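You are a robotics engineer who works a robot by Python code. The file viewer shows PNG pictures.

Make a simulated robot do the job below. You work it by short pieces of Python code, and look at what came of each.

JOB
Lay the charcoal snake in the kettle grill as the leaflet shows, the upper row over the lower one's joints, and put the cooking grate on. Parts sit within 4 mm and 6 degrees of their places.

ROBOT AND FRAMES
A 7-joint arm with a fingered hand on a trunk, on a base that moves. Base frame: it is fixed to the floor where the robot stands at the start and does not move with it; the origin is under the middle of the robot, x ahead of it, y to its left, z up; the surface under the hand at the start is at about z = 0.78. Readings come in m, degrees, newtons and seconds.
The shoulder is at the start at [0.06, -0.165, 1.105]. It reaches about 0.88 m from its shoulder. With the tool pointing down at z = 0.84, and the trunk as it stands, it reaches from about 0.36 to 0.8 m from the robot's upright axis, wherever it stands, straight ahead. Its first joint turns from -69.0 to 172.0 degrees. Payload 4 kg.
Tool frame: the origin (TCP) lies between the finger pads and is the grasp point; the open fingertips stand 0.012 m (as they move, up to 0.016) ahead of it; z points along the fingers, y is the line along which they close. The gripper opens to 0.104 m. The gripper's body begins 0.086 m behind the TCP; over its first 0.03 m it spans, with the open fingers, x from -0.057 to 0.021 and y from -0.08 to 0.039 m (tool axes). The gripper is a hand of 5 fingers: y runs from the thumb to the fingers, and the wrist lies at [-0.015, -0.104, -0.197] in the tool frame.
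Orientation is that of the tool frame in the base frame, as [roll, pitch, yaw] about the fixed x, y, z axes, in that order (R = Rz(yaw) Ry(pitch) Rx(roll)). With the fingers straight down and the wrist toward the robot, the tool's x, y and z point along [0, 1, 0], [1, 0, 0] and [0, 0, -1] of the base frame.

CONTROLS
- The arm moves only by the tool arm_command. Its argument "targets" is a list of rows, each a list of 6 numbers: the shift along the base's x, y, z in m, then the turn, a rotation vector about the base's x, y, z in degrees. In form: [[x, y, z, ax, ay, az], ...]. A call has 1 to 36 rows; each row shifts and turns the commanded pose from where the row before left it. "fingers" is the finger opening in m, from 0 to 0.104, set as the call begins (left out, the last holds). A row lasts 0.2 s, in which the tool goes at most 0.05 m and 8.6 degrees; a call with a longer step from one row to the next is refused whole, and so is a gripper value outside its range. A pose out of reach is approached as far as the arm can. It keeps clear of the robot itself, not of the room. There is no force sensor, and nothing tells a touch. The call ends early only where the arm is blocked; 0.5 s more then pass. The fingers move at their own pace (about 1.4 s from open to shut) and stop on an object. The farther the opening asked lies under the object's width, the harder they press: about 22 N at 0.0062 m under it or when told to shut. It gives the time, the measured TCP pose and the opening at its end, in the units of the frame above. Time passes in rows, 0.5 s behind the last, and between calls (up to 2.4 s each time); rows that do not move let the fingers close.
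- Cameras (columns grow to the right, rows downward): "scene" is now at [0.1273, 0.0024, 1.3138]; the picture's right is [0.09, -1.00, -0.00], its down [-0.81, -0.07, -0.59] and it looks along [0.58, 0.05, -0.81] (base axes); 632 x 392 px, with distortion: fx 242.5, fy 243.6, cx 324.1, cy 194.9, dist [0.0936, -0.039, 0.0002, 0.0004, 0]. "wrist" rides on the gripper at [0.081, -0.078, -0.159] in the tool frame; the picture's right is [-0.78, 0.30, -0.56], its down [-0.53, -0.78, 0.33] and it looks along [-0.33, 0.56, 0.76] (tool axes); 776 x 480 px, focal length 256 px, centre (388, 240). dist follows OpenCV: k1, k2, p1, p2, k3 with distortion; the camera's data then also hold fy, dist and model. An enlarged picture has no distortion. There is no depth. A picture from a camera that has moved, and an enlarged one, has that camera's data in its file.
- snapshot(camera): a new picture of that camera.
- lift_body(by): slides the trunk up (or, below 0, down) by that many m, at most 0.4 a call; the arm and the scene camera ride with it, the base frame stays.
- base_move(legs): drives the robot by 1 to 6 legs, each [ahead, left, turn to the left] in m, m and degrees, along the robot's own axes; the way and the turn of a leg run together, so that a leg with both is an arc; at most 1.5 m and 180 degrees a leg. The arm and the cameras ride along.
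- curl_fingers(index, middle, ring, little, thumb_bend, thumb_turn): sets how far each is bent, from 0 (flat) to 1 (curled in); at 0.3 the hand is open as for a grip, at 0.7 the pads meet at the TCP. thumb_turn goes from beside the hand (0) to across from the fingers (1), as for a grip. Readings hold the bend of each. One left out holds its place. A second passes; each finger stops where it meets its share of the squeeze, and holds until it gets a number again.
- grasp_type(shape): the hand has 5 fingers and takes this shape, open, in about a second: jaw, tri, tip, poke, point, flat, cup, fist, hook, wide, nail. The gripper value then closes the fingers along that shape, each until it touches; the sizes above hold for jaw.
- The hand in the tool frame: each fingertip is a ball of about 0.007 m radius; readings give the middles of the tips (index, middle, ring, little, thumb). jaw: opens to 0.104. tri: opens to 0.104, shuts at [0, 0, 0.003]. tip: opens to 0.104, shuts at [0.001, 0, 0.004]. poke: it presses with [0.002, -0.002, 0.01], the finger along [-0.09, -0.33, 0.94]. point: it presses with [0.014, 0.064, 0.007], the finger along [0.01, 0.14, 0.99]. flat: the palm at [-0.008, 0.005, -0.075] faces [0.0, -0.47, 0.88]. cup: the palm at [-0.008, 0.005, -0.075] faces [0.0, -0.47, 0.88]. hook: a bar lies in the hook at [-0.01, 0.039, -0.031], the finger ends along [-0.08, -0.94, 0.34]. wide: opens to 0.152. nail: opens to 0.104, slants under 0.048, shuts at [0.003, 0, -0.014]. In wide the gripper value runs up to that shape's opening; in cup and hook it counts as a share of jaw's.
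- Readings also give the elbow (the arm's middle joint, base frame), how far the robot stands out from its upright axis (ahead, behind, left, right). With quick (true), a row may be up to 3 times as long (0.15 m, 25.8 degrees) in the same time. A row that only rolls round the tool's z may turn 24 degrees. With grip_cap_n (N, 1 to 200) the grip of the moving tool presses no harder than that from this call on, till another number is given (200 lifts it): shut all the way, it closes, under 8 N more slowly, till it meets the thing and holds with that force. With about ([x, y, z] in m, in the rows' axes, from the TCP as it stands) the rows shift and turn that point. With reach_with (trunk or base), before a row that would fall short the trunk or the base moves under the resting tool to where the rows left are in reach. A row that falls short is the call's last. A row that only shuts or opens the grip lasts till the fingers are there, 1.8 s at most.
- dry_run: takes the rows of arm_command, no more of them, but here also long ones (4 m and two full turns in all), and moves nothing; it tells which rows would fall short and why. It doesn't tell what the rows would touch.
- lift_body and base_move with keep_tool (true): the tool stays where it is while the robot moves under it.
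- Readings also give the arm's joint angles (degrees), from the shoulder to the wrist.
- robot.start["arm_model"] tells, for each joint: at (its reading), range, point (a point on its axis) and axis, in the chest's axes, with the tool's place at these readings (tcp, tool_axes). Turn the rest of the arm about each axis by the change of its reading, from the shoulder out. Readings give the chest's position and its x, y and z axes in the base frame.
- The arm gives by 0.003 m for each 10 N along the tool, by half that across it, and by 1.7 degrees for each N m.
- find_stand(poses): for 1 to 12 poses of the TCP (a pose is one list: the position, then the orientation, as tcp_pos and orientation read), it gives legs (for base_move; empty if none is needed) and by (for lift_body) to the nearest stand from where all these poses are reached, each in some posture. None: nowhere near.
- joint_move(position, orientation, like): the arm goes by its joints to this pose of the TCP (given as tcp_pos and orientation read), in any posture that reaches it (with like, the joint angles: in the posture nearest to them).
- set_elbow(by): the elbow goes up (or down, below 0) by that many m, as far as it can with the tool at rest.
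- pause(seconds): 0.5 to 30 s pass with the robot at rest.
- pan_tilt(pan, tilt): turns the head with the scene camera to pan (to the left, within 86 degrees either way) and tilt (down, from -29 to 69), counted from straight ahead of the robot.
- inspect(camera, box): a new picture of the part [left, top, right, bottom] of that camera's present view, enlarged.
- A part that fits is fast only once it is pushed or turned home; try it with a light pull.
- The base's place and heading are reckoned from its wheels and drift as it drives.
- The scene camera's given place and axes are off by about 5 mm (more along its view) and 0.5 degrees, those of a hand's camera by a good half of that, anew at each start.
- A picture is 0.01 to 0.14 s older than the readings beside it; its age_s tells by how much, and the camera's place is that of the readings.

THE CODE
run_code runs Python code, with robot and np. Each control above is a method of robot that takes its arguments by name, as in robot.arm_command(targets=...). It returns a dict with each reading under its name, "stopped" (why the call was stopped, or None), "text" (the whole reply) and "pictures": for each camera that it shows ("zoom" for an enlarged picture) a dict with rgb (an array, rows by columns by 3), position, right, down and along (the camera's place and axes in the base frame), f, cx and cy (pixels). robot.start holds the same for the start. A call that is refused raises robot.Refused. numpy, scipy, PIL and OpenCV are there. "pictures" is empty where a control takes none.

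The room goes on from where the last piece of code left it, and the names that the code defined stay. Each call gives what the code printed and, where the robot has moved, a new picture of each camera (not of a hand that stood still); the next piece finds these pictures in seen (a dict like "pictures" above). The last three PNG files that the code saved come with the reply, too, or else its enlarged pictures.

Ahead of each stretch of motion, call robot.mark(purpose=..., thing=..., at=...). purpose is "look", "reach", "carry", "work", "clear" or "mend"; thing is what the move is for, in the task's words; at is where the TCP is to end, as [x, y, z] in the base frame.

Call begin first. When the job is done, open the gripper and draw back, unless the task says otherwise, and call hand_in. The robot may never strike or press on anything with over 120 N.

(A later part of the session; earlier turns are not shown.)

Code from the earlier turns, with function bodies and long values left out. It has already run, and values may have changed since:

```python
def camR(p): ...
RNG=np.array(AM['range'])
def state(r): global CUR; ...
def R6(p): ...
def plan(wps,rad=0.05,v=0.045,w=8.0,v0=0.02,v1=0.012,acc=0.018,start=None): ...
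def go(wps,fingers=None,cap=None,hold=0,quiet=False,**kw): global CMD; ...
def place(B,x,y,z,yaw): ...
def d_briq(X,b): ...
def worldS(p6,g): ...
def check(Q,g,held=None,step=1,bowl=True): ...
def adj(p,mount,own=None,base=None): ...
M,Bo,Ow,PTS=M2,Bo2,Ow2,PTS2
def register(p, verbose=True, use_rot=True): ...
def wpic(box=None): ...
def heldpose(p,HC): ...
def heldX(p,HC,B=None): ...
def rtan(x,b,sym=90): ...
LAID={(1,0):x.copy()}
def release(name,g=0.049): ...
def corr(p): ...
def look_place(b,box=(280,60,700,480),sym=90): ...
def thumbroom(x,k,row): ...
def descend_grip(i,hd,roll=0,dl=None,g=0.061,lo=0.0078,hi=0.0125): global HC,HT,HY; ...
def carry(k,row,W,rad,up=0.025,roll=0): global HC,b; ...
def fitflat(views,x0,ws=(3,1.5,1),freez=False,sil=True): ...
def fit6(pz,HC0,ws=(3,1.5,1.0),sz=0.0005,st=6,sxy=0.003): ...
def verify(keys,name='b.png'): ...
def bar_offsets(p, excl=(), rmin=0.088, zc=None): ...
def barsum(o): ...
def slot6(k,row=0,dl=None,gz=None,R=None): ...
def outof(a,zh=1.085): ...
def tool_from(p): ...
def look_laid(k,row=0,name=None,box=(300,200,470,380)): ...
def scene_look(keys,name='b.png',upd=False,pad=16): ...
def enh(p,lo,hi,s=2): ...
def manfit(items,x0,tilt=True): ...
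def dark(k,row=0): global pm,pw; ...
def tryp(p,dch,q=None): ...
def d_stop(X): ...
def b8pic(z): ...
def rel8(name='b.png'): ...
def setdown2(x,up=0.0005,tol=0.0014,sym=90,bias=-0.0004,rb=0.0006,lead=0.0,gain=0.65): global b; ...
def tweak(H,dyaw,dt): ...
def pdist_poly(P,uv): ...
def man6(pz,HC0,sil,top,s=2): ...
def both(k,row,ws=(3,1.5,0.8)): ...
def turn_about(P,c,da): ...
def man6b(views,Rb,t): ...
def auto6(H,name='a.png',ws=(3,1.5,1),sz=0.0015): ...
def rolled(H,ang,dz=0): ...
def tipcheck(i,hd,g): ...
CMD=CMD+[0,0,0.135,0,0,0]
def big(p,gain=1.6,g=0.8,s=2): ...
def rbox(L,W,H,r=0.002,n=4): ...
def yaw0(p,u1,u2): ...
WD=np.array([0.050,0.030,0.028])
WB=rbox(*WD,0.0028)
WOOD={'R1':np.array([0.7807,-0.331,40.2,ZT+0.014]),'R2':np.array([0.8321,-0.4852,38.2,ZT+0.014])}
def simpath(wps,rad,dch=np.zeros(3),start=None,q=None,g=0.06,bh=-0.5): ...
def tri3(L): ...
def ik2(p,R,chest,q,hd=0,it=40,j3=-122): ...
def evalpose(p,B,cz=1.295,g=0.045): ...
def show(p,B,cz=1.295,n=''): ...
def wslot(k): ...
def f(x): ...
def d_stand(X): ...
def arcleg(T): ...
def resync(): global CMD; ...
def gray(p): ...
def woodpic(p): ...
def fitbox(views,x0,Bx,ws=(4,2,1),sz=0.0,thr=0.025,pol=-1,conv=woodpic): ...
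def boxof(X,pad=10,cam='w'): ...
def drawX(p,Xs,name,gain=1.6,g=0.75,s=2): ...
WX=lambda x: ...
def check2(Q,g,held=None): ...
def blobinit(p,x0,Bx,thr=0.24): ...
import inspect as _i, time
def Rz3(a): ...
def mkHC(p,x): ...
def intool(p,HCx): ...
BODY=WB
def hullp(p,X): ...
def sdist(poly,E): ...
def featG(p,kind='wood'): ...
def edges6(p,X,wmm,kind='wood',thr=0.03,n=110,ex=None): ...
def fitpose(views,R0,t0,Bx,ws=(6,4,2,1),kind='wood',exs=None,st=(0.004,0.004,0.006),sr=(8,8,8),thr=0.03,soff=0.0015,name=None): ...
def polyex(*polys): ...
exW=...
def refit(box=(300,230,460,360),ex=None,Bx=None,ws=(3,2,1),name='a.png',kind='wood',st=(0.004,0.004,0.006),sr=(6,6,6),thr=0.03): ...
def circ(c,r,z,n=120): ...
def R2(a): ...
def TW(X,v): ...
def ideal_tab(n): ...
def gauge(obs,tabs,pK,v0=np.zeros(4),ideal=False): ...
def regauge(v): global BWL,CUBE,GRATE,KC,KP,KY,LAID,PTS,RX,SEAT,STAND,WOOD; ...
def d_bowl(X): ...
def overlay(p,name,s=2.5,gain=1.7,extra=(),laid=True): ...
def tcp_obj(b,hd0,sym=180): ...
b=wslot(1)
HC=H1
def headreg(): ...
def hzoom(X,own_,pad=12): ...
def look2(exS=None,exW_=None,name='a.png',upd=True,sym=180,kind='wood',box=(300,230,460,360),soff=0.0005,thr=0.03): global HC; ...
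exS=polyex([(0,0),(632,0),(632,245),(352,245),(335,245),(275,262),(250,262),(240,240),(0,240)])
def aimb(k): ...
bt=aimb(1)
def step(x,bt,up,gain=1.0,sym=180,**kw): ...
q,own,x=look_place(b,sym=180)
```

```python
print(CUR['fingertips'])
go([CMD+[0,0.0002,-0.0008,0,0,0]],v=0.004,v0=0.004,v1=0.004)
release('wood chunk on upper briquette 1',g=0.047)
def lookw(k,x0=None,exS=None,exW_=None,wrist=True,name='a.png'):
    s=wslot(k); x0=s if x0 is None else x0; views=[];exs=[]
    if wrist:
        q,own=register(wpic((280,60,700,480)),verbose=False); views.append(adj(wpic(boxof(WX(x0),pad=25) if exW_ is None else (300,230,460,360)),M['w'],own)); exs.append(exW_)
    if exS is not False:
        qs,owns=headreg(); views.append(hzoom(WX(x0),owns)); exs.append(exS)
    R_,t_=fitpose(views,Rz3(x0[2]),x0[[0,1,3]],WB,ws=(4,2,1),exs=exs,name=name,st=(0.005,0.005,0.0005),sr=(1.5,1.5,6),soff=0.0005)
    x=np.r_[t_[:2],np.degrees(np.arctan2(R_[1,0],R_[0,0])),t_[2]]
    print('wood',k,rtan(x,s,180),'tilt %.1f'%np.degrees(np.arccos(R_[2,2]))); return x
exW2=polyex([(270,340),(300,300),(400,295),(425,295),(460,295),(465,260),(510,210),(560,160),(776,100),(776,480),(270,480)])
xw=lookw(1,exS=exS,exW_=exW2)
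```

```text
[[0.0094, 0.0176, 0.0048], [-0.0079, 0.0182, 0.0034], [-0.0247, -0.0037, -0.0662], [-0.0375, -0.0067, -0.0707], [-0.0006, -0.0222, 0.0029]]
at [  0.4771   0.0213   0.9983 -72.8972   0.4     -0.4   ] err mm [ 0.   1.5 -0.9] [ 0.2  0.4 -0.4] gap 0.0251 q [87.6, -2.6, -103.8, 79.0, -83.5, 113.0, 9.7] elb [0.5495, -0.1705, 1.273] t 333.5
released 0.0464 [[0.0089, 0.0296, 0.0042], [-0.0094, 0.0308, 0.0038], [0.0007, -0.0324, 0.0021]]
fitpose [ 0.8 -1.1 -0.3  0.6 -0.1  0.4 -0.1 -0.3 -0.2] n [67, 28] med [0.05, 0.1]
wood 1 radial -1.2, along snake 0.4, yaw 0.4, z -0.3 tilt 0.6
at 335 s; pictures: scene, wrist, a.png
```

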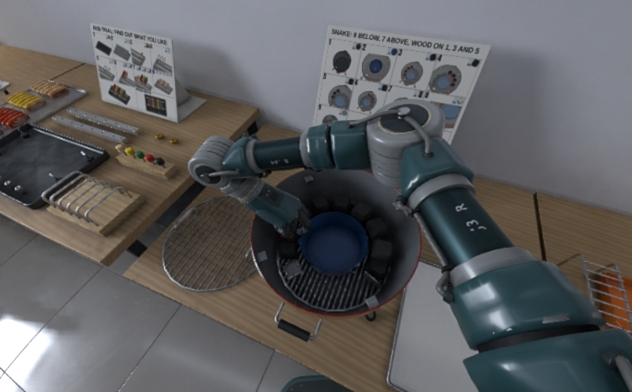

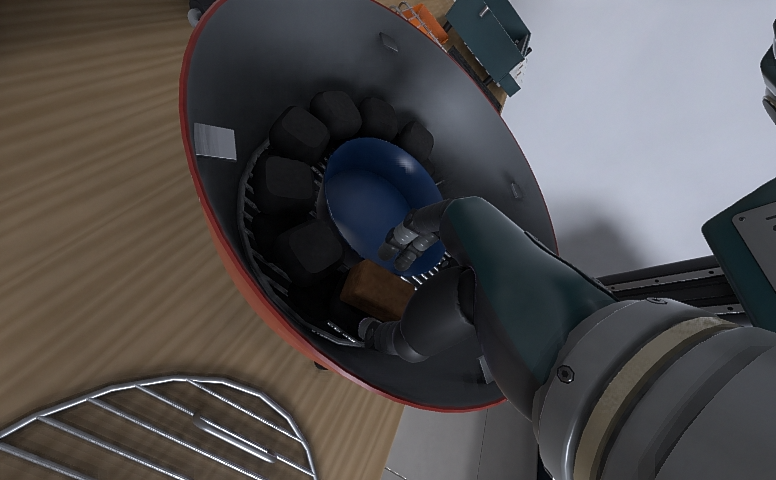

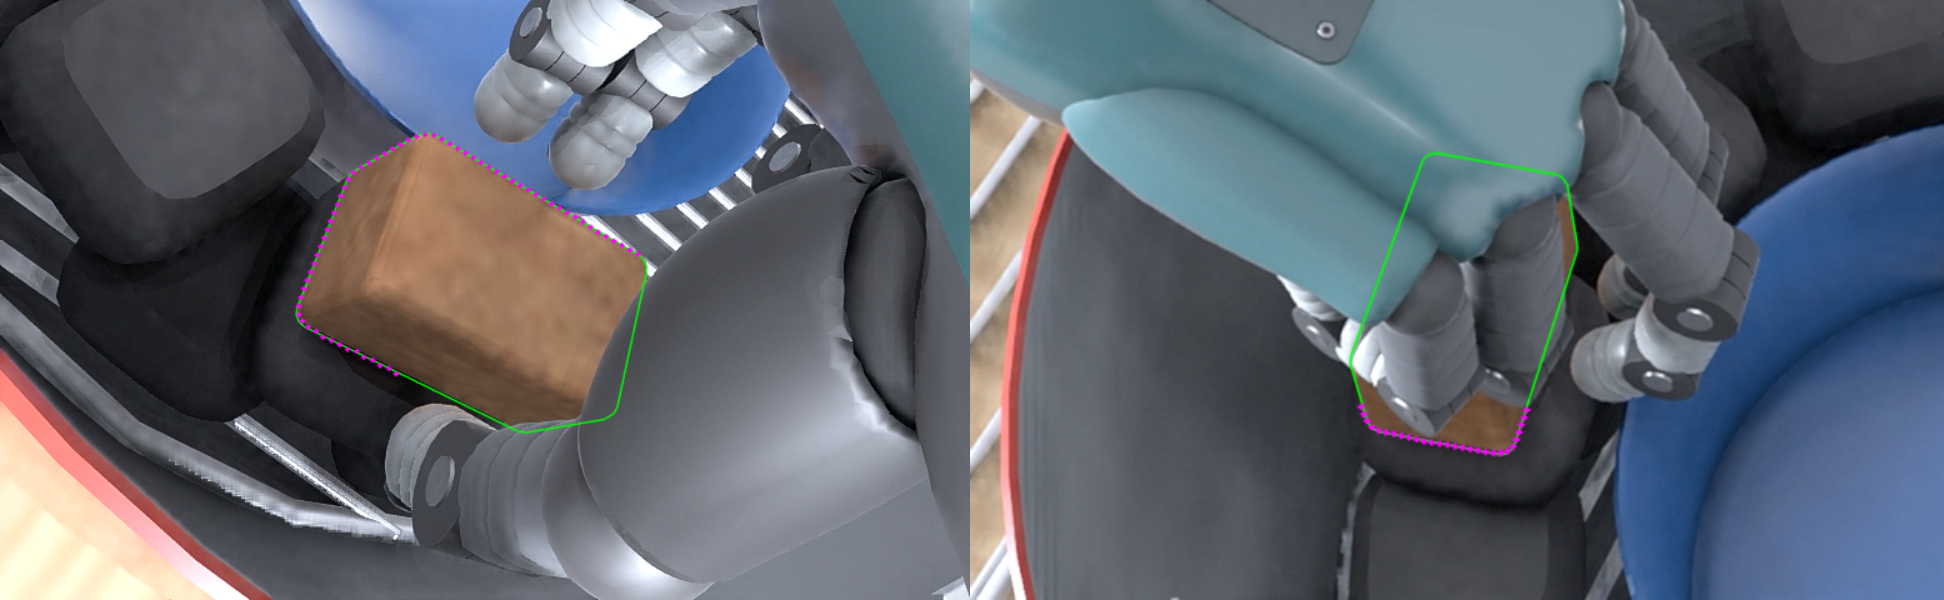

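```python
WL={1:xw}
B=tuple(CUR['robot x, y, heading']); print(B,CUR['chest position'],CUR['joint angles'])
for cz in (1.30,1.25,1.20,1.15):
    print(cz)
    show(np.r_[WOOD['R1'][:2],0.797,39.6,0,0],B,cz,'R1 len')
    show(np.r_[WOOD['R2'][:2],0.797,37.6,0,0],B,cz,'R2 len')
    show(np.r_[WOOD['R1'][:2],0.797,-50.4,0,0],B,cz,'R1 wid')
    show(np.r_[WOOD['R2'][:2],0.797,-52.4,0,0],B,cz,'R2 wid')
    show(np.r_[wslot(3)[:2],0.993,-40.9,0,0],B,cz,'U3')
    show(np.r_[wslot(5)[:2],0.993,-10.9,0,0],B,cz,'U5')
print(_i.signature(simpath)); print(RNG)
```

```text
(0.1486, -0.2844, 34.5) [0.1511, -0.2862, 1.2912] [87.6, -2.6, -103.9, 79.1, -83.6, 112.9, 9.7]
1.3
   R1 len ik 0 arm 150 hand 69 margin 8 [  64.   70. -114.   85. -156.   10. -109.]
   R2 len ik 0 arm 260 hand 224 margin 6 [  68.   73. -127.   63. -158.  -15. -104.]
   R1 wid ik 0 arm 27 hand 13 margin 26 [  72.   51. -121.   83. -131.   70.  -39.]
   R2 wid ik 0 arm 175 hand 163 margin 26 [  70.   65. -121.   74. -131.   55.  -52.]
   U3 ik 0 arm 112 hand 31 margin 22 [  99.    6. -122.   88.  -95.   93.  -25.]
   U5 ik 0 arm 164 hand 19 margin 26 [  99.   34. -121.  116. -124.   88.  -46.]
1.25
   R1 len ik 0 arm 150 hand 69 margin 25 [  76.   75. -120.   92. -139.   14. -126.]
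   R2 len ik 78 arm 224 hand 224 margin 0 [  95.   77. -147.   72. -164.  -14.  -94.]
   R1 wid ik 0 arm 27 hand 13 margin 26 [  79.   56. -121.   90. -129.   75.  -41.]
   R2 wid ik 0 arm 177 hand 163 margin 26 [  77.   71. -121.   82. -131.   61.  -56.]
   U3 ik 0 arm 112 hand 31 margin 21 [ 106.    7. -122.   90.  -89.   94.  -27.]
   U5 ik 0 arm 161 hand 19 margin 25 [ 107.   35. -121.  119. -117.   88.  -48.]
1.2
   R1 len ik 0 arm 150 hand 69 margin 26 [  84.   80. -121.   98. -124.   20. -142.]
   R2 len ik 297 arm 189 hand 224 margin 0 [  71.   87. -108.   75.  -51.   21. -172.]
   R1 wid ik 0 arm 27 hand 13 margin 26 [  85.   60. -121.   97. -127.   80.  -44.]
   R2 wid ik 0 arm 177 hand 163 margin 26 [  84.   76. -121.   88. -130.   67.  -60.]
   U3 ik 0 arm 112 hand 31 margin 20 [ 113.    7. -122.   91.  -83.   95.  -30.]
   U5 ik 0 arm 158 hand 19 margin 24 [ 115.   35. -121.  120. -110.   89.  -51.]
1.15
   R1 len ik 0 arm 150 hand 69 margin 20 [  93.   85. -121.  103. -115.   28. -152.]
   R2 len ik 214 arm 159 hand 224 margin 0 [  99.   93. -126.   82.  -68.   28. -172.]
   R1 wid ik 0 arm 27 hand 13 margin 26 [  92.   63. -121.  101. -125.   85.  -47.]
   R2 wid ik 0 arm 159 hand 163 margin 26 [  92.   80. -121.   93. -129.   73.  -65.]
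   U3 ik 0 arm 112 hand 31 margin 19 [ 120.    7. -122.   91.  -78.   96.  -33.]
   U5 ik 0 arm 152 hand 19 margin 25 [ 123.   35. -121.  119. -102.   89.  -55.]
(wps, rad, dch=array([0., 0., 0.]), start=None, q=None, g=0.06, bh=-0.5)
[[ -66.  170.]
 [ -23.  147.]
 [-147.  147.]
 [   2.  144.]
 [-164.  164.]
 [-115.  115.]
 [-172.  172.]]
at 335 s; pictures: none, as the robot has not moved
```

```python
for rl in (-15,0,15):
  for tl in (0,):
    show(np.r_[WOOD['R1'][:2],0.797,39.6,tl,rl],B,1.29,'R1 len roll %d'%rl)
    show(np.r_[wslot(3)[:2],0.993,-40.9,tl,rl],B,1.29,'   U3')
print(R6(np.r_[0,0,0,0,0,15]))
a=CMD.copy()
pR=np.r_[WOOD['R1'][:2],0.7965,39.6,0,0]
wps=[a+[0,0,0.03,0,0,0],np.r_[0.52,-0.04,1.09,-62,0,0],np.r_[0.68,-0.26,1.10,-10,0,0],np.r_[pR[:2],0.98,25,0,0],pR+[0,0,0.05,0,0,0]]
Q=plan(wps,start=CMD,rad=0.06); print(len(Q)); check2(Q,0.066,None)
Q=plan(wps+[pR],start=CMD,rad=0.06); print(len(Q)); check2(Q,0.066,None)
print(simpath(wps+[pR],0.06,bh=34.5))
```

```text
R1 len roll -15 ik 41 arm 100 hand 39 margin 0 [  64.   69. -113.   93. -164.   31. -105.]
      U3 ik 0 arm 103 hand 24 margin 15 [  98.    2. -122.   74.  -84.  100.  -42.]
   R1 len roll 0 ik 0 arm 150 hand 69 margin 11 [  67.   71. -116.   86. -153.   11. -112.]
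      U3 ik 0 arm 112 hand 31 margin 21 [ 101.    6. -122.   88.  -94.   94.  -25.]
   R1 len roll 15 ik 0 arm 199 hand 112 margin 6 [  75.   67. -131.   76. -158.  -12.  -92.]
      U3 ik 0 arm 112 hand 36 margin 23 [ 100.   10. -122.  100. -107.   92.   -8.]
[[ 0.      1.      0.    ]
 [ 0.9659  0.      0.2588]
 [ 0.2588  0.     -0.9659]]
20
rows 19 ik 0 hand 18 arm 115 held 1000 bowl 27 | every row is in reach | q [  77.   76. -120.   93. -136.   15. -130.]
   stand 100
21
rows 20 ik 0 hand 18 arm 115 held 1000 bowl 27 | every row is in reach | q [  62.   71. -110.   86. -147.   12. -120.]
   stand 100
('ik 499 hand 19 arm 64', array([  22.,   58.,  -16.,   26.,  -73.,   50., -172.]))
at 335 s; pictures: scene, wrist
```

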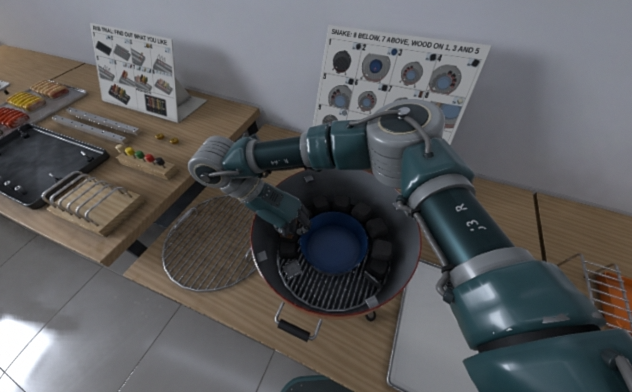

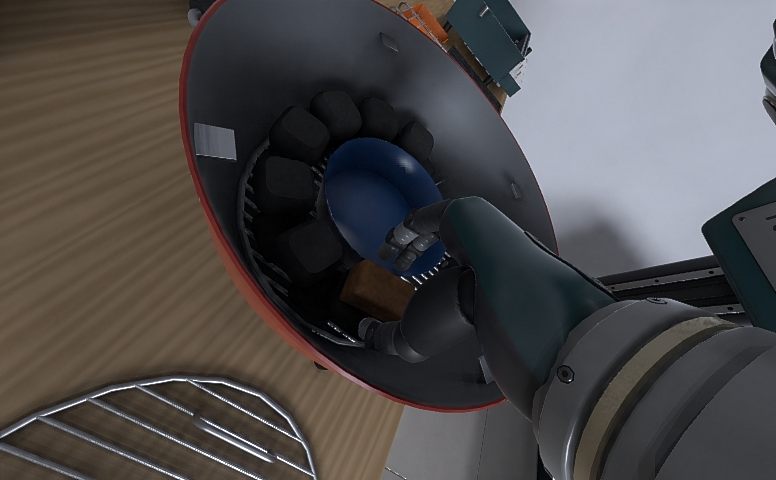

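```python
robot.mark(purpose='reach',thing='wood chunk for briquette 3',at=[float(v) for v in pR[:3]])
r=go(wps,fingers=0.068,rad=0.06)
print(CUR['chest position'],CUR["joints allow a turn about the tool's z of"])
def lookpick(x0,Bx,ex=None,name='a.png',kind='wood',ws=(6,4,2,1),stz=0.001,thr=0.03):
    X=place(Bx,x0[0],x0[1],x0[3],x0[2]); p=wpic((290,210,450,340))
    R_,t_=fitpose([p],Rz3(x0[2]),x0[[0,1,3]],Bx,ws=ws,exs=[ex],name=name,st=(0.006,0.006,stz),sr=(0.3,0.3,6),kind=kind,thr=thr)
    x=np.r_[t_[:2],np.degrees(np.arctan2(R_[1,0],R_[0,0])),t_[2]]; print('seen at',x,'tool',tool_from(p)[0]); return x
xR=lookpick(WOOD['R1'],WB)
xw=lookw(1,wrist=False,name='b.png')
```

```text
at [ 0.7766 -0.3381  0.846  39.7021  0.4    -0.3   ] err mm [ 1.1  1.4 -0.5] [ 0.1  0.4 -0.3] gap 0.0689 q [86.5, 75.2, -129.2, 95.5, -140.4, 16.0, -123.1] elb [0.5561, -0.5998, 1.2629] t 339.6
[0.1521, -0.2905, 1.2795] [340.0, -10.0]
fitpose [ 0.8  1.7 -1.4  0.   0.   0. ] n [110] med [0.03]
seen at [ 0.7763 -0.3378 39.6023  0.7906] tool [ 0.7766 -0.3375  0.8454]
fitpose [ 0.6 -1.5  0.7 -1.5 -1.1 -0. ] n [110] med [0.1]
wood 1 radial -1.6, along snake 0.1, yaw -0.0, z 0.7 tilt 1.9
at 340 s; pictures: scene, wrist, a.png, b.png
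```

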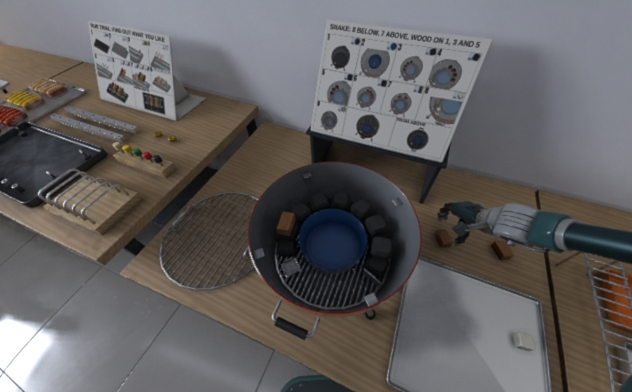

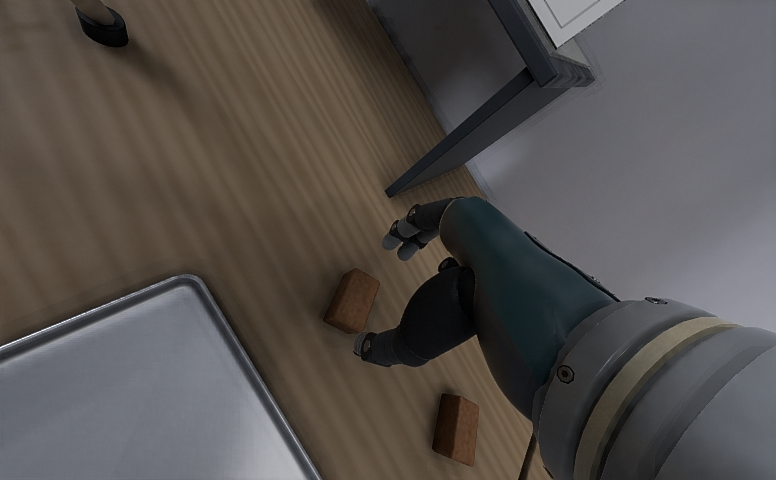

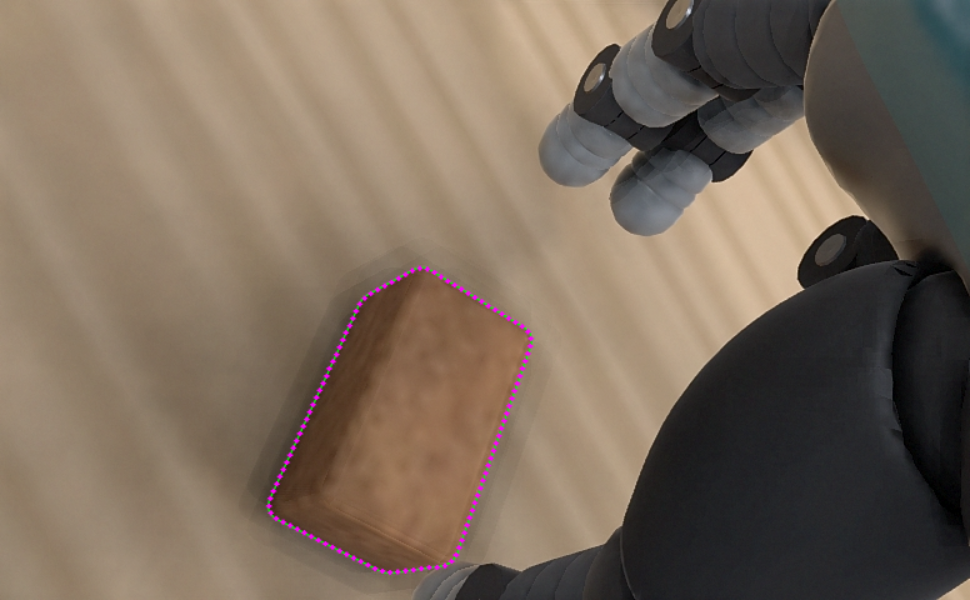

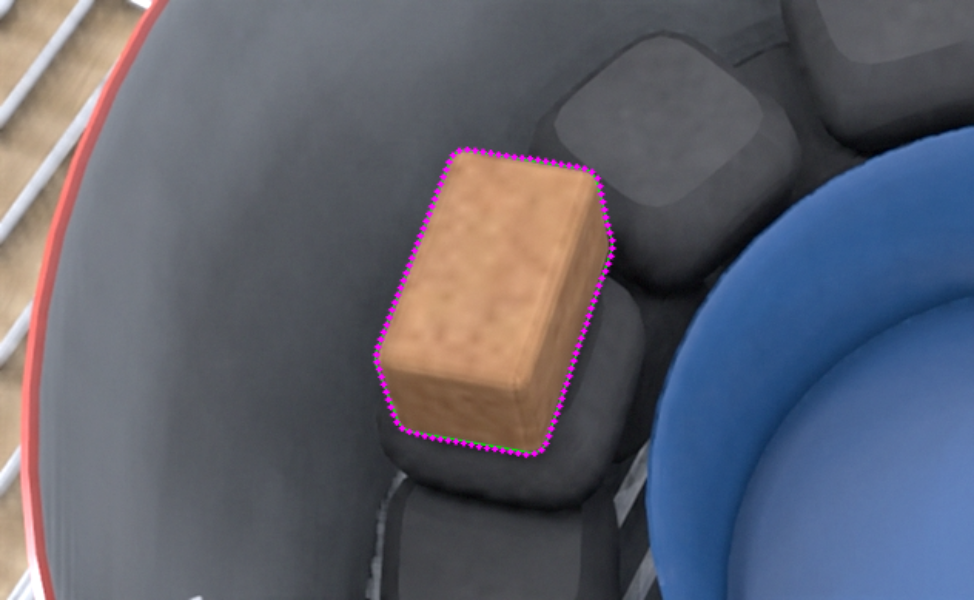

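```python
t=CMD.copy(); t[:2]+=xR[:2]-np.r_[0.7766,-0.3375]; t[2]=0.7965
r=go([t],v=0.03,v1=0.012)
print(CUR['fingertips'])
exL=polyex([(250,370),(300,330),(400,330),(440,320),(450,290),(465,260),(510,210),(560,160),(776,100),(776,480),(250,480)])
p=wpic((300,230,460,360))
R_,t_=fitpose([p],Rz3(xR[2]),xR[[0,1,3]],WB,ws=(4,2,1),exs=[exL],name='a.png',st=(0.006,0.006,0.001),sr=(0.3,0.3,6))
HC=(camR(p)@R_,camR(p)@(t_-p['position'])); print(intool(p,HC))
```

```text
at [ 0.775  -0.3373  0.7941 39.6014  0.4    -0.2   ] err mm [-0.2  2.5 -2.4] [ 0.   0.4 -0.2] gap 0.0689 q [63.3, 71.1, -110.4, 87.6, -152.7, 13.3, -114.3] elb [0.5599, -0.5864, 1.2252] t 341.5
[[0.0093, 0.0413, 0.0042], [-0.0086, 0.0409, 0.0037], [-0.0246, -0.0067, -0.0544], [-0.0362, -0.0083, -0.0617], [0.0002, -0.042, 0.0029]]
fitpose [ 0.  -1.4 -0.2 -0.   0.   0. ] n [72] med [0.03]
(array([-0.0012,  0.0014,  0.0044]), array([[ 0.0013,  1.    , -0.0038],
       [ 1.    , -0.0012,  0.0095],
       [ 0.0095, -0.0038, -0.9999]]))
at 341 s; pictures: scene, wrist, a.png
```

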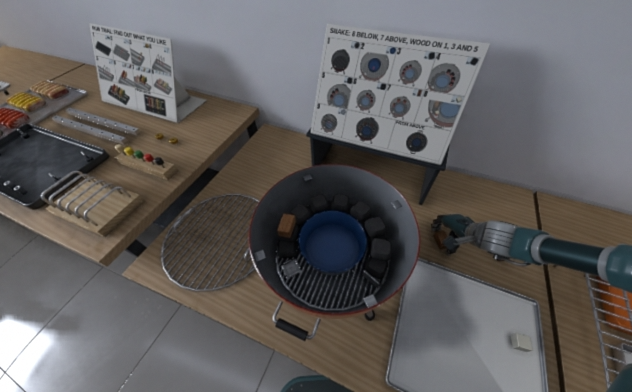

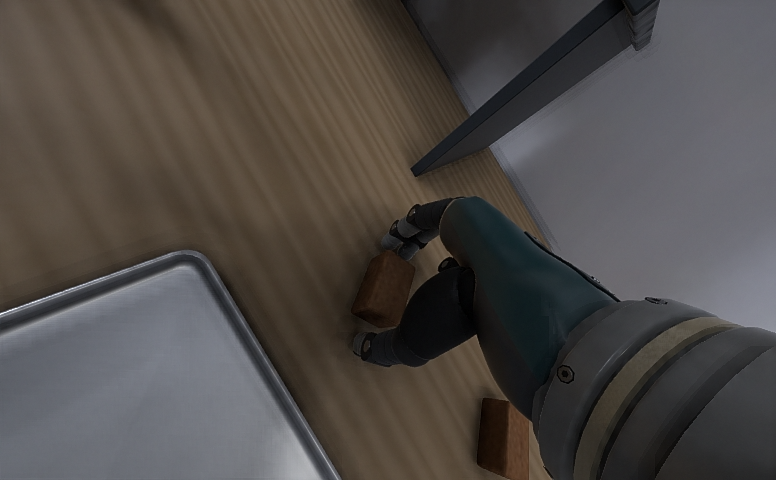

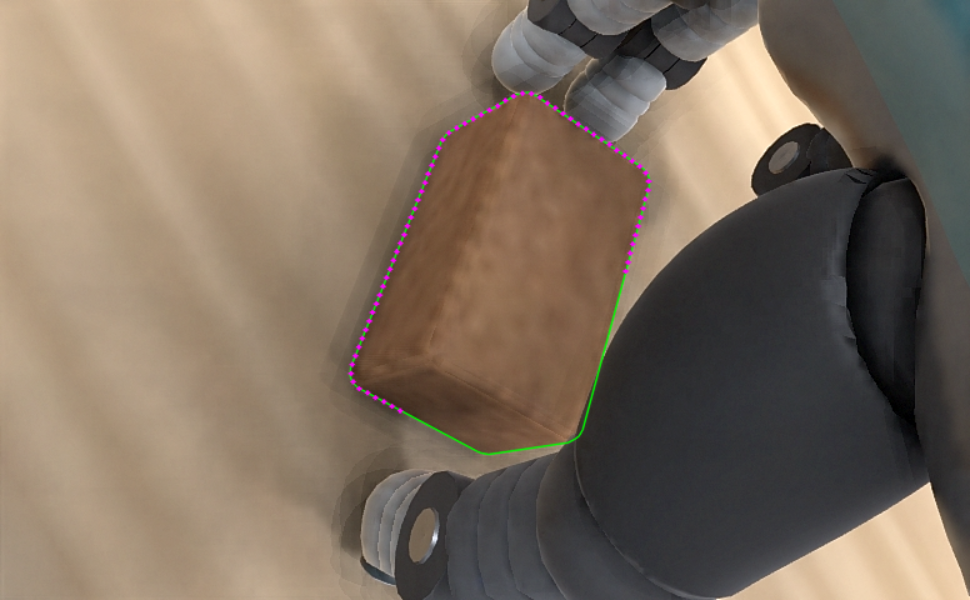

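```python
r=state(robot.arm_command(targets=[[0]*6]*3,fingers=0.036,grip_cap_n=8))
print(CUR['finger_gap'],CUR['fingertips'],CUR['bend'],CUR['clock'])
exL=polyex([(250,350),(300,305),(400,305),(440,300),(450,290),(465,260),(510,210),(560,160),(776,100),(776,480),(250,480)])
HC=refit(ex=exL)
```

```text
0.044 [[0.0092, 0.0278, 0.0032], [-0.01, 0.0279, 0.0038], [-0.0251, -0.0073, -0.0632], [-0.0358, -0.0072, -0.0683], [0.0, -0.0325, 0.0026]] [0.53, 0.54, 1.0, 1.0, 0.53, 1.0] 343.2
fitpose [-0.8 -1.  -0.3 -1.4 -0.6  0.1] n [66] med [0.03]
in tool [-1.4  0.2  4.7] x axis [0.002 1.    0.016] z axis [ 0.021  0.016 -1.   ]
at 343 s; pictures: scene, wrist, a.png
```

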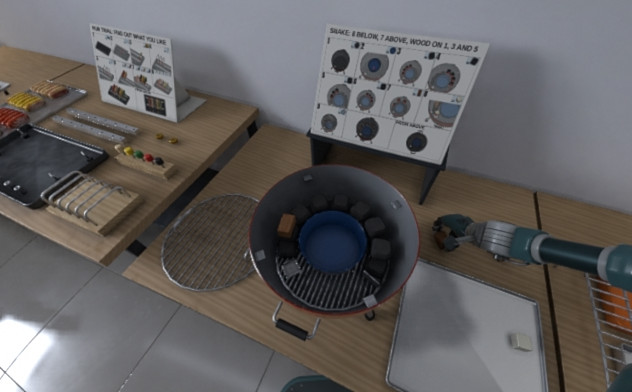

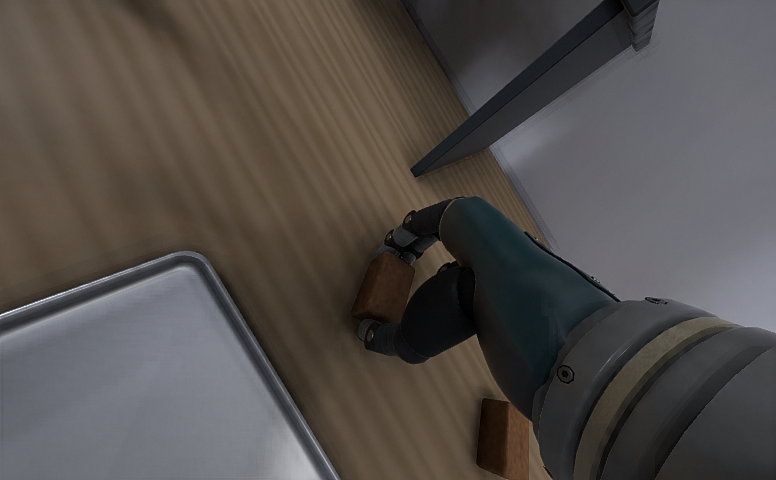

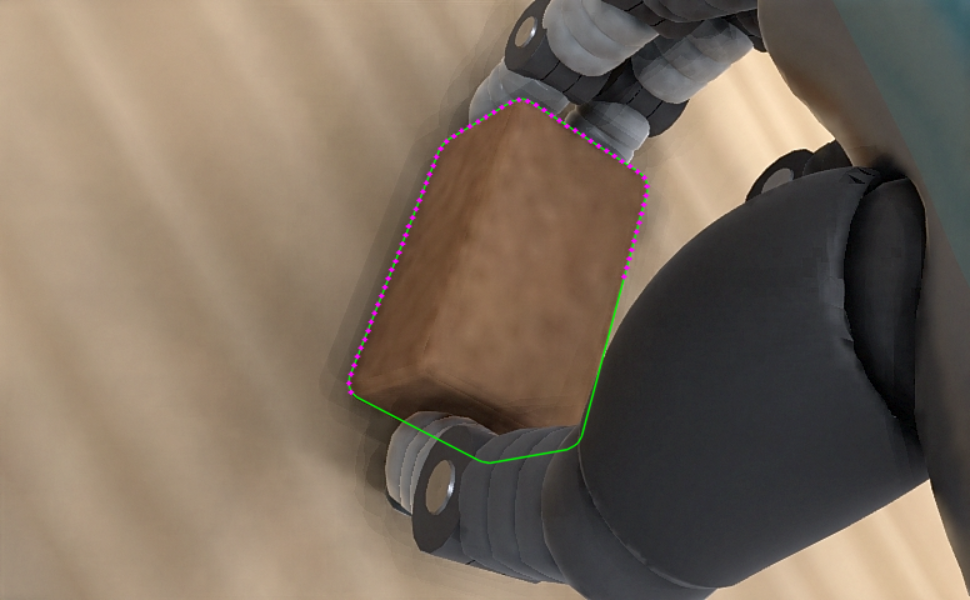

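```python
b=wslot(3); bt=aimb(3); pT=tcp_obj(b,-41); print(b,pT)
robot.mark(purpose='carry',thing='wood chunk onto upper briquette 3',at=[float(v) for v in pT[:3]])
r=go([CMD+[0,0,0.05,-3,0,0]],v=0.025,v0=0.006,v1=0.02)
print(CUR['finger_gap'],CUR['fingertips'],CUR['clock'])
H1=refit(ex=exL,ws=(6,4,2,1))
```

```text
[  0.5919   0.0021 -40.9      0.9865] [  0.5927   0.0034   0.9912 -41.0282   0.       0.    ]
at [ 0.7755 -0.3371  0.8456 36.9009  0.5    -0.1   ] err mm [ 0.3  2.7 -0.9] [ 0.3  0.5 -0.1] gap 0.044 q [73.6, 76.1, -114.9, 95.5, -142.8, 19.4, -121.6] elb [0.5503, -0.6071, 1.2569] t 344.2
0.044 [[0.0092, 0.0278, 0.0032], [-0.01, 0.0279, 0.0038], [-0.0245, -0.0041, -0.0667], [-0.037, -0.0053, -0.0709], [0.0, -0.0325, 0.0026]] 344.2
fitpose [-0.1  0.   0.1  0.   0.3 -0.2] n [67] med [0.03]
in tool [-1.4  0.2  4.6] x axis [-0.001  1.     0.02 ] z axis [ 0.018  0.02  -1.   ]
at 344 s; pictures: scene, wrist, a.png
```

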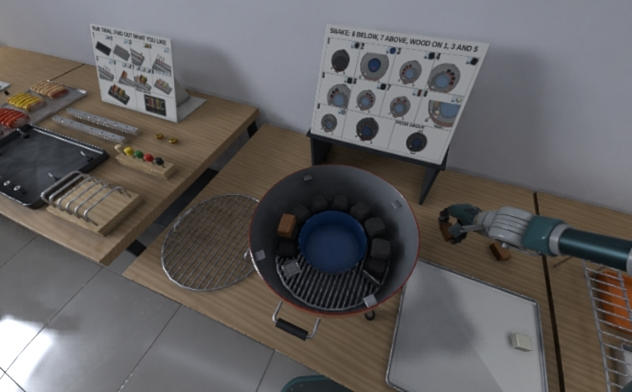

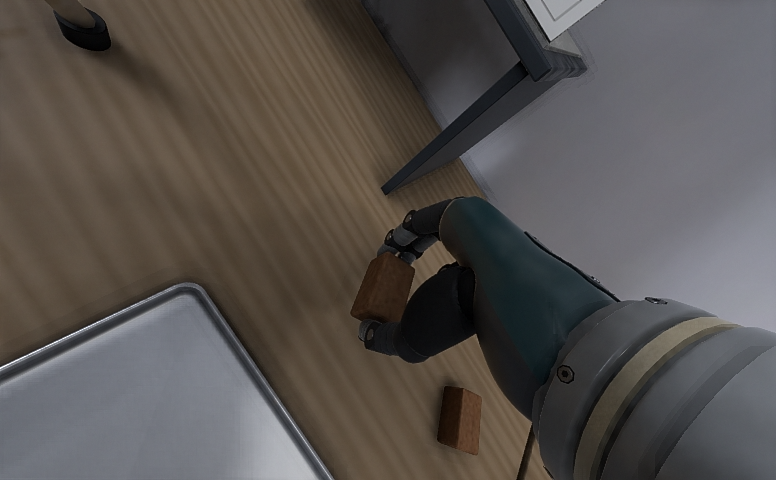

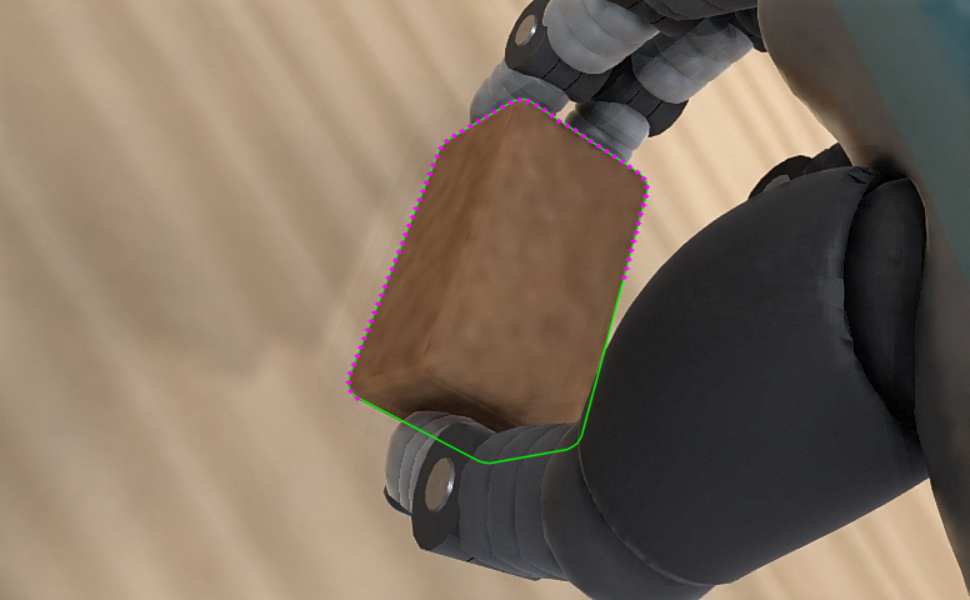

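```python
HC=H1; pT=tcp_obj(b,-41)
def d_box(X,x,D):
    L=(X-np.r_[x[0],x[1],x[3]])@Rz3(x[2]); q_=np.abs(L)-np.array(D)/2
    return np.linalg.norm(np.maximum(q_,0),axis=1)+np.minimum(q_.max(1),0)
def d_laid(Q,g):
    dw=1;db=1
    for p in Q:
        X,r_=worldS(p,g)
        for x in WL.values(): dw=min(dw,(d_box(X,x,WD)-r_).min())
        if p[2]<1.03:
            for x in LAID.values(): db=min(db,(d_briq(X,x)-r_).min())
    print('   laid wood %.0f briq %.0f'%(dw*1e3,db*1e3))
p=wpic(); a_,Ro=intool(p,HC); heldT=WB[::6]@Ro.T+a_
hov=pT+[0,-0.001,0.009,0,0,0]
wps=[np.r_[0.765,-0.32,1.0,20,0,0],np.r_[0.70,-0.23,1.11,-5,0,0],np.r_[0.59,-0.05,1.09,-36,0,0],hov+[-0.004,-0.008,0.035,0,0,0],hov]
Q=plan(wps,start=CMD,rad=0.06); ok=check(Q,0.05,heldT); d_laid(Q,0.05); d_laid([pT],0.068)
print(min(min(d_stand(worldS(p_,0.05)[0])-worldS(p_,0.05)[1]) for p_ in Q))
if ok:
    r=go(wps,rad=0.06,v1=0.012)
    q,own,x=look_place(b,sym=180)
    qs,owns=headreg(); Xh=heldX(q,HC,WB); ph=hzoom(Xh,owns); overlay(ph,'b.png',s=2,extra=[Xh])
    H1=refit(ex=exL)
```

```text
rows 17 ik 0 hand 31 arm 119 held 26 bowl 36 | every row is in reach | q [  94.    9. -110.   87. -102.  103.  -28.]
   laid wood 48 briq 17
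   laid wood 44 briq 7
0.09738098570282366
at [  0.5922   0.006    0.9994 -40.8974   0.5     -0.3   ] err mm [-0.5  3.7 -0.7] [-0.1  0.5 -0.3] gap 0.0438 q [98.0, 6.1, -117.8, 86.1, -96.7, 97.6, -26.3] elb [0.5817, -0.2143, 1.3358] t 348.0
held - place: radial 3.3, along snake -1.9, yaw -0.1, z 7.3 | reg [ 0.8  1.  -0.3]
fitpose [ 0.3  0.9  0.5 -0.3 -2.1  0.5] n [67] med [0.08]
in tool [-0.5 -0.2  4.1] x axis [ 0.007  1.    -0.011] z axis [-0.001 -0.011 -1.   ]
at 348 s; pictures: scene, wrist, b.png, a.png
```

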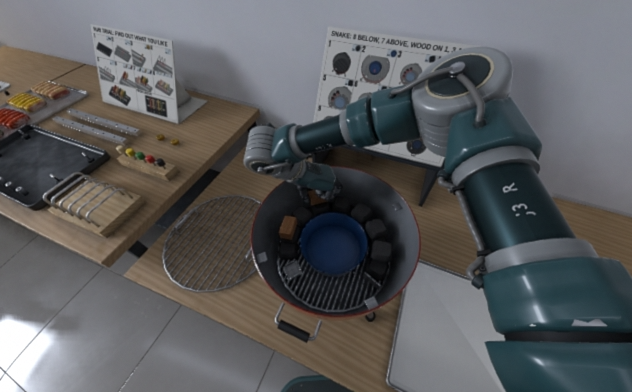

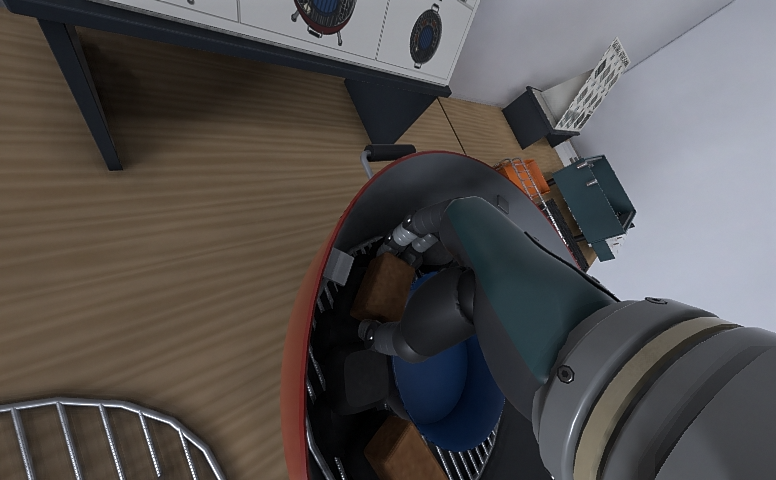

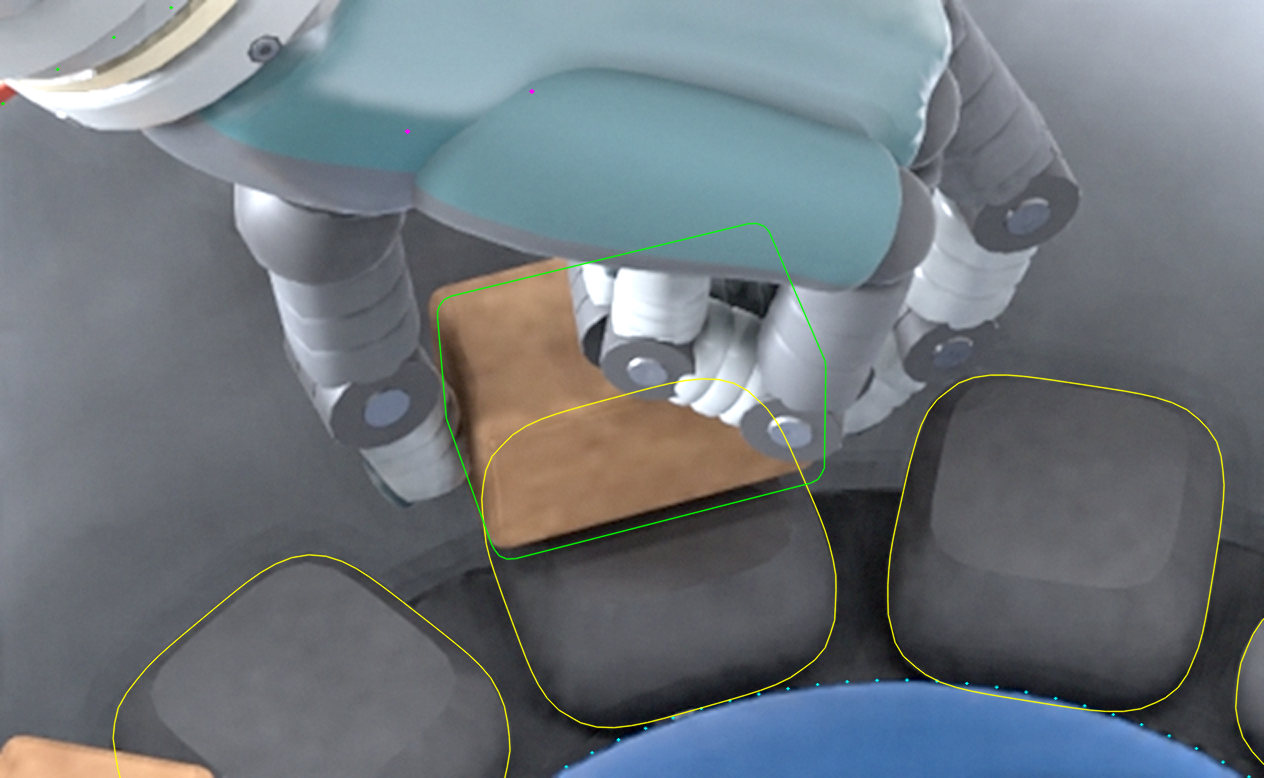

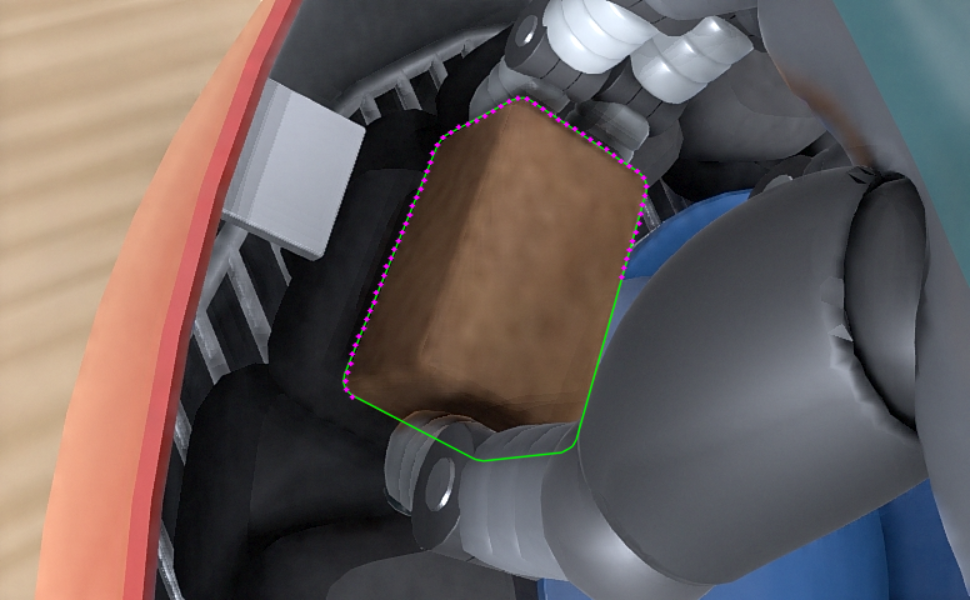

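```python
exS=polyex([(280,100),(450,100),(450,260),(385,240),(330,205),(285,180)],[(200,165),(228,165),(240,245),(200,250)])
ph=look2(exS,exL)
q,own,x=look_place(b,sym=180)
step(x,bt,0.0025,0.95)
q,own,x=look_place(b,sym=180)
```

```text
fitpose [ 0.2  1.1  0.9  0.5 -0.9  0.1 -0.1 -0.2  0. ] n [67, 46] med [0.11, 0.17]
in tool [-0.4 -0.4  3.7] [0.    1.    0.014] [ 0.001  0.014 -1.   ]
held - place: radial 4.5, along snake -2.4, yaw 0.0, z 8.5 | reg [ 0.8  1.  -0.3]
at [  0.5917   0.0006   0.9923 -40.7991   0.5     -0.1   ] err mm [-0.3  2.9 -1.8] [ 0.   0.5 -0.1] gap 0.0438 q [97.6, 6.7, -118.3, 87.2, -97.2, 97.1, -25.5] elb [0.5815, -0.2187, 1.3289] t 348.7
held - place: radial 0.7, along snake 0.1, yaw 0.1, z 3.3 | reg [1.2 0.7 1.2]
at 349 s; pictures: scene, wrist, a.png
```

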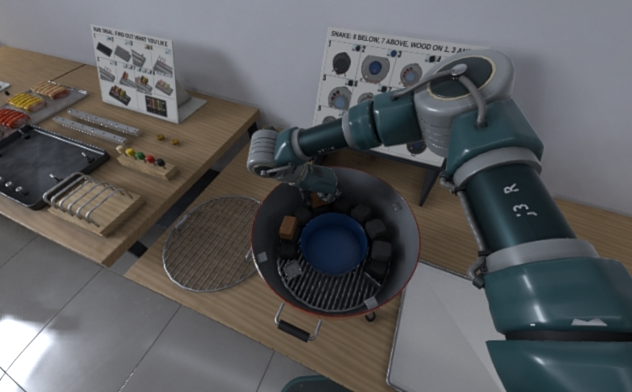

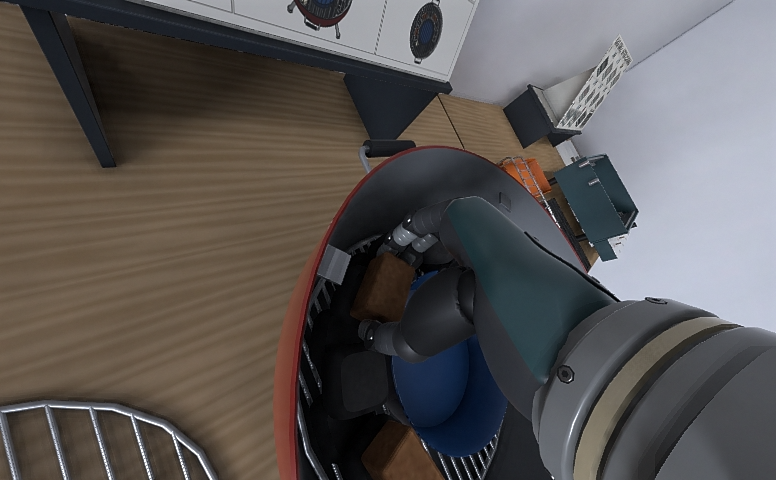

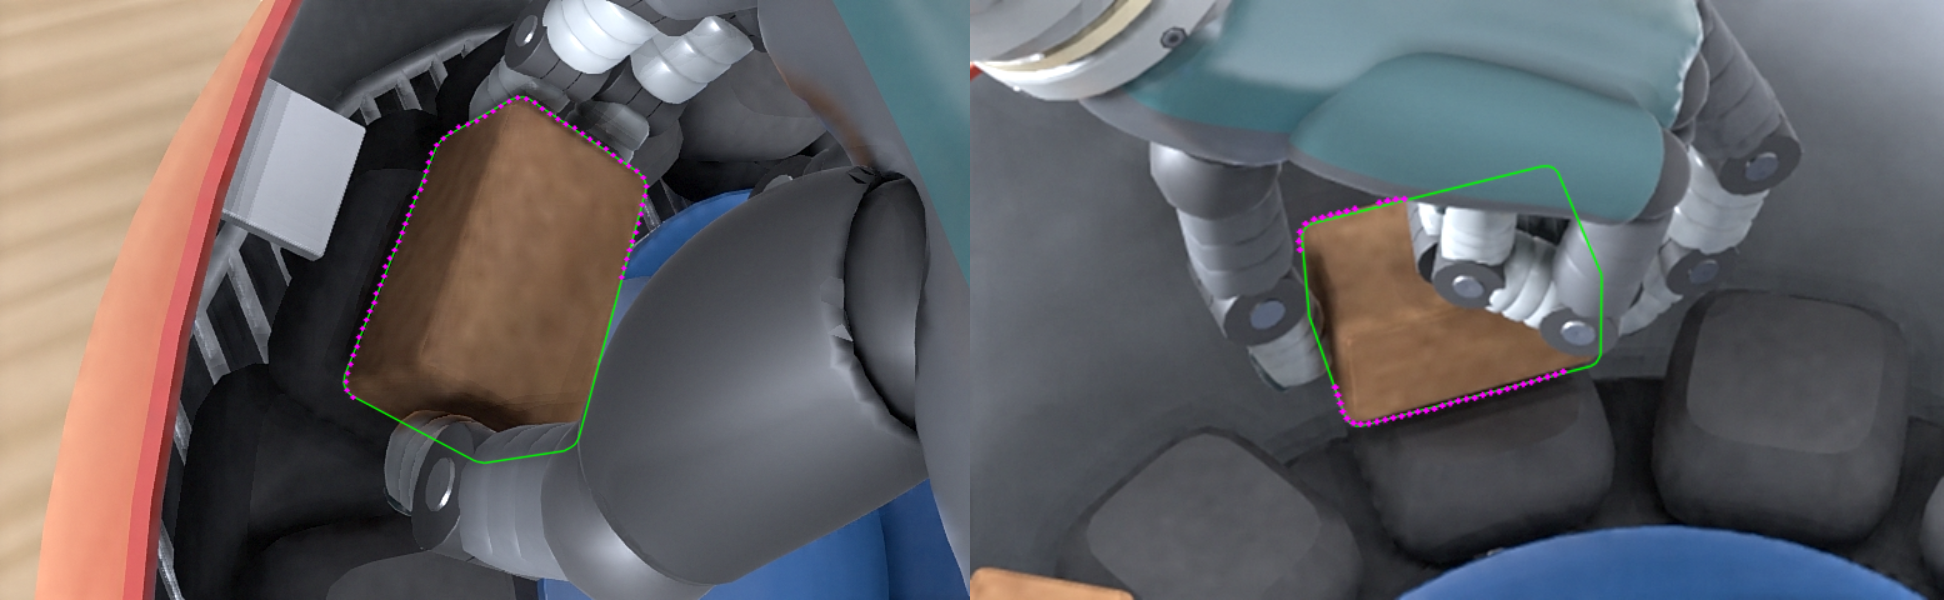

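```python
step(x,bt,-0.001,0.0)
Hn=refit(ex=exL,name='a.png')
q,own,x=look_place(b,sym=180)
```

```text
at [  0.5916  -0.0009   0.9896 -40.7991   0.5     -0.1   ] err mm [-0.4  1.4 -0.2] [ 0.   0.5 -0.1] gap 0.0441 q [97.2, 6.7, -118.5, 87.3, -97.5, 96.8, -25.2] elb [0.5831, -0.2188, 1.3292] t 349.4
fitpose [-0.1 -0.3 -0.1  0.6 -0.9  0.4] n [67] med [0.07]
in tool [-0.7 -0.2  3.8] x axis [0.008 1.    0.01 ] z axis [-0.017  0.01  -1.   ]
held - place: radial -0.6, along snake -0.1, yaw 0.1, z -0.0 | reg [ 1.6  0.6 -0.7]
at 349 s; pictures: scene, wrist, a.png
```

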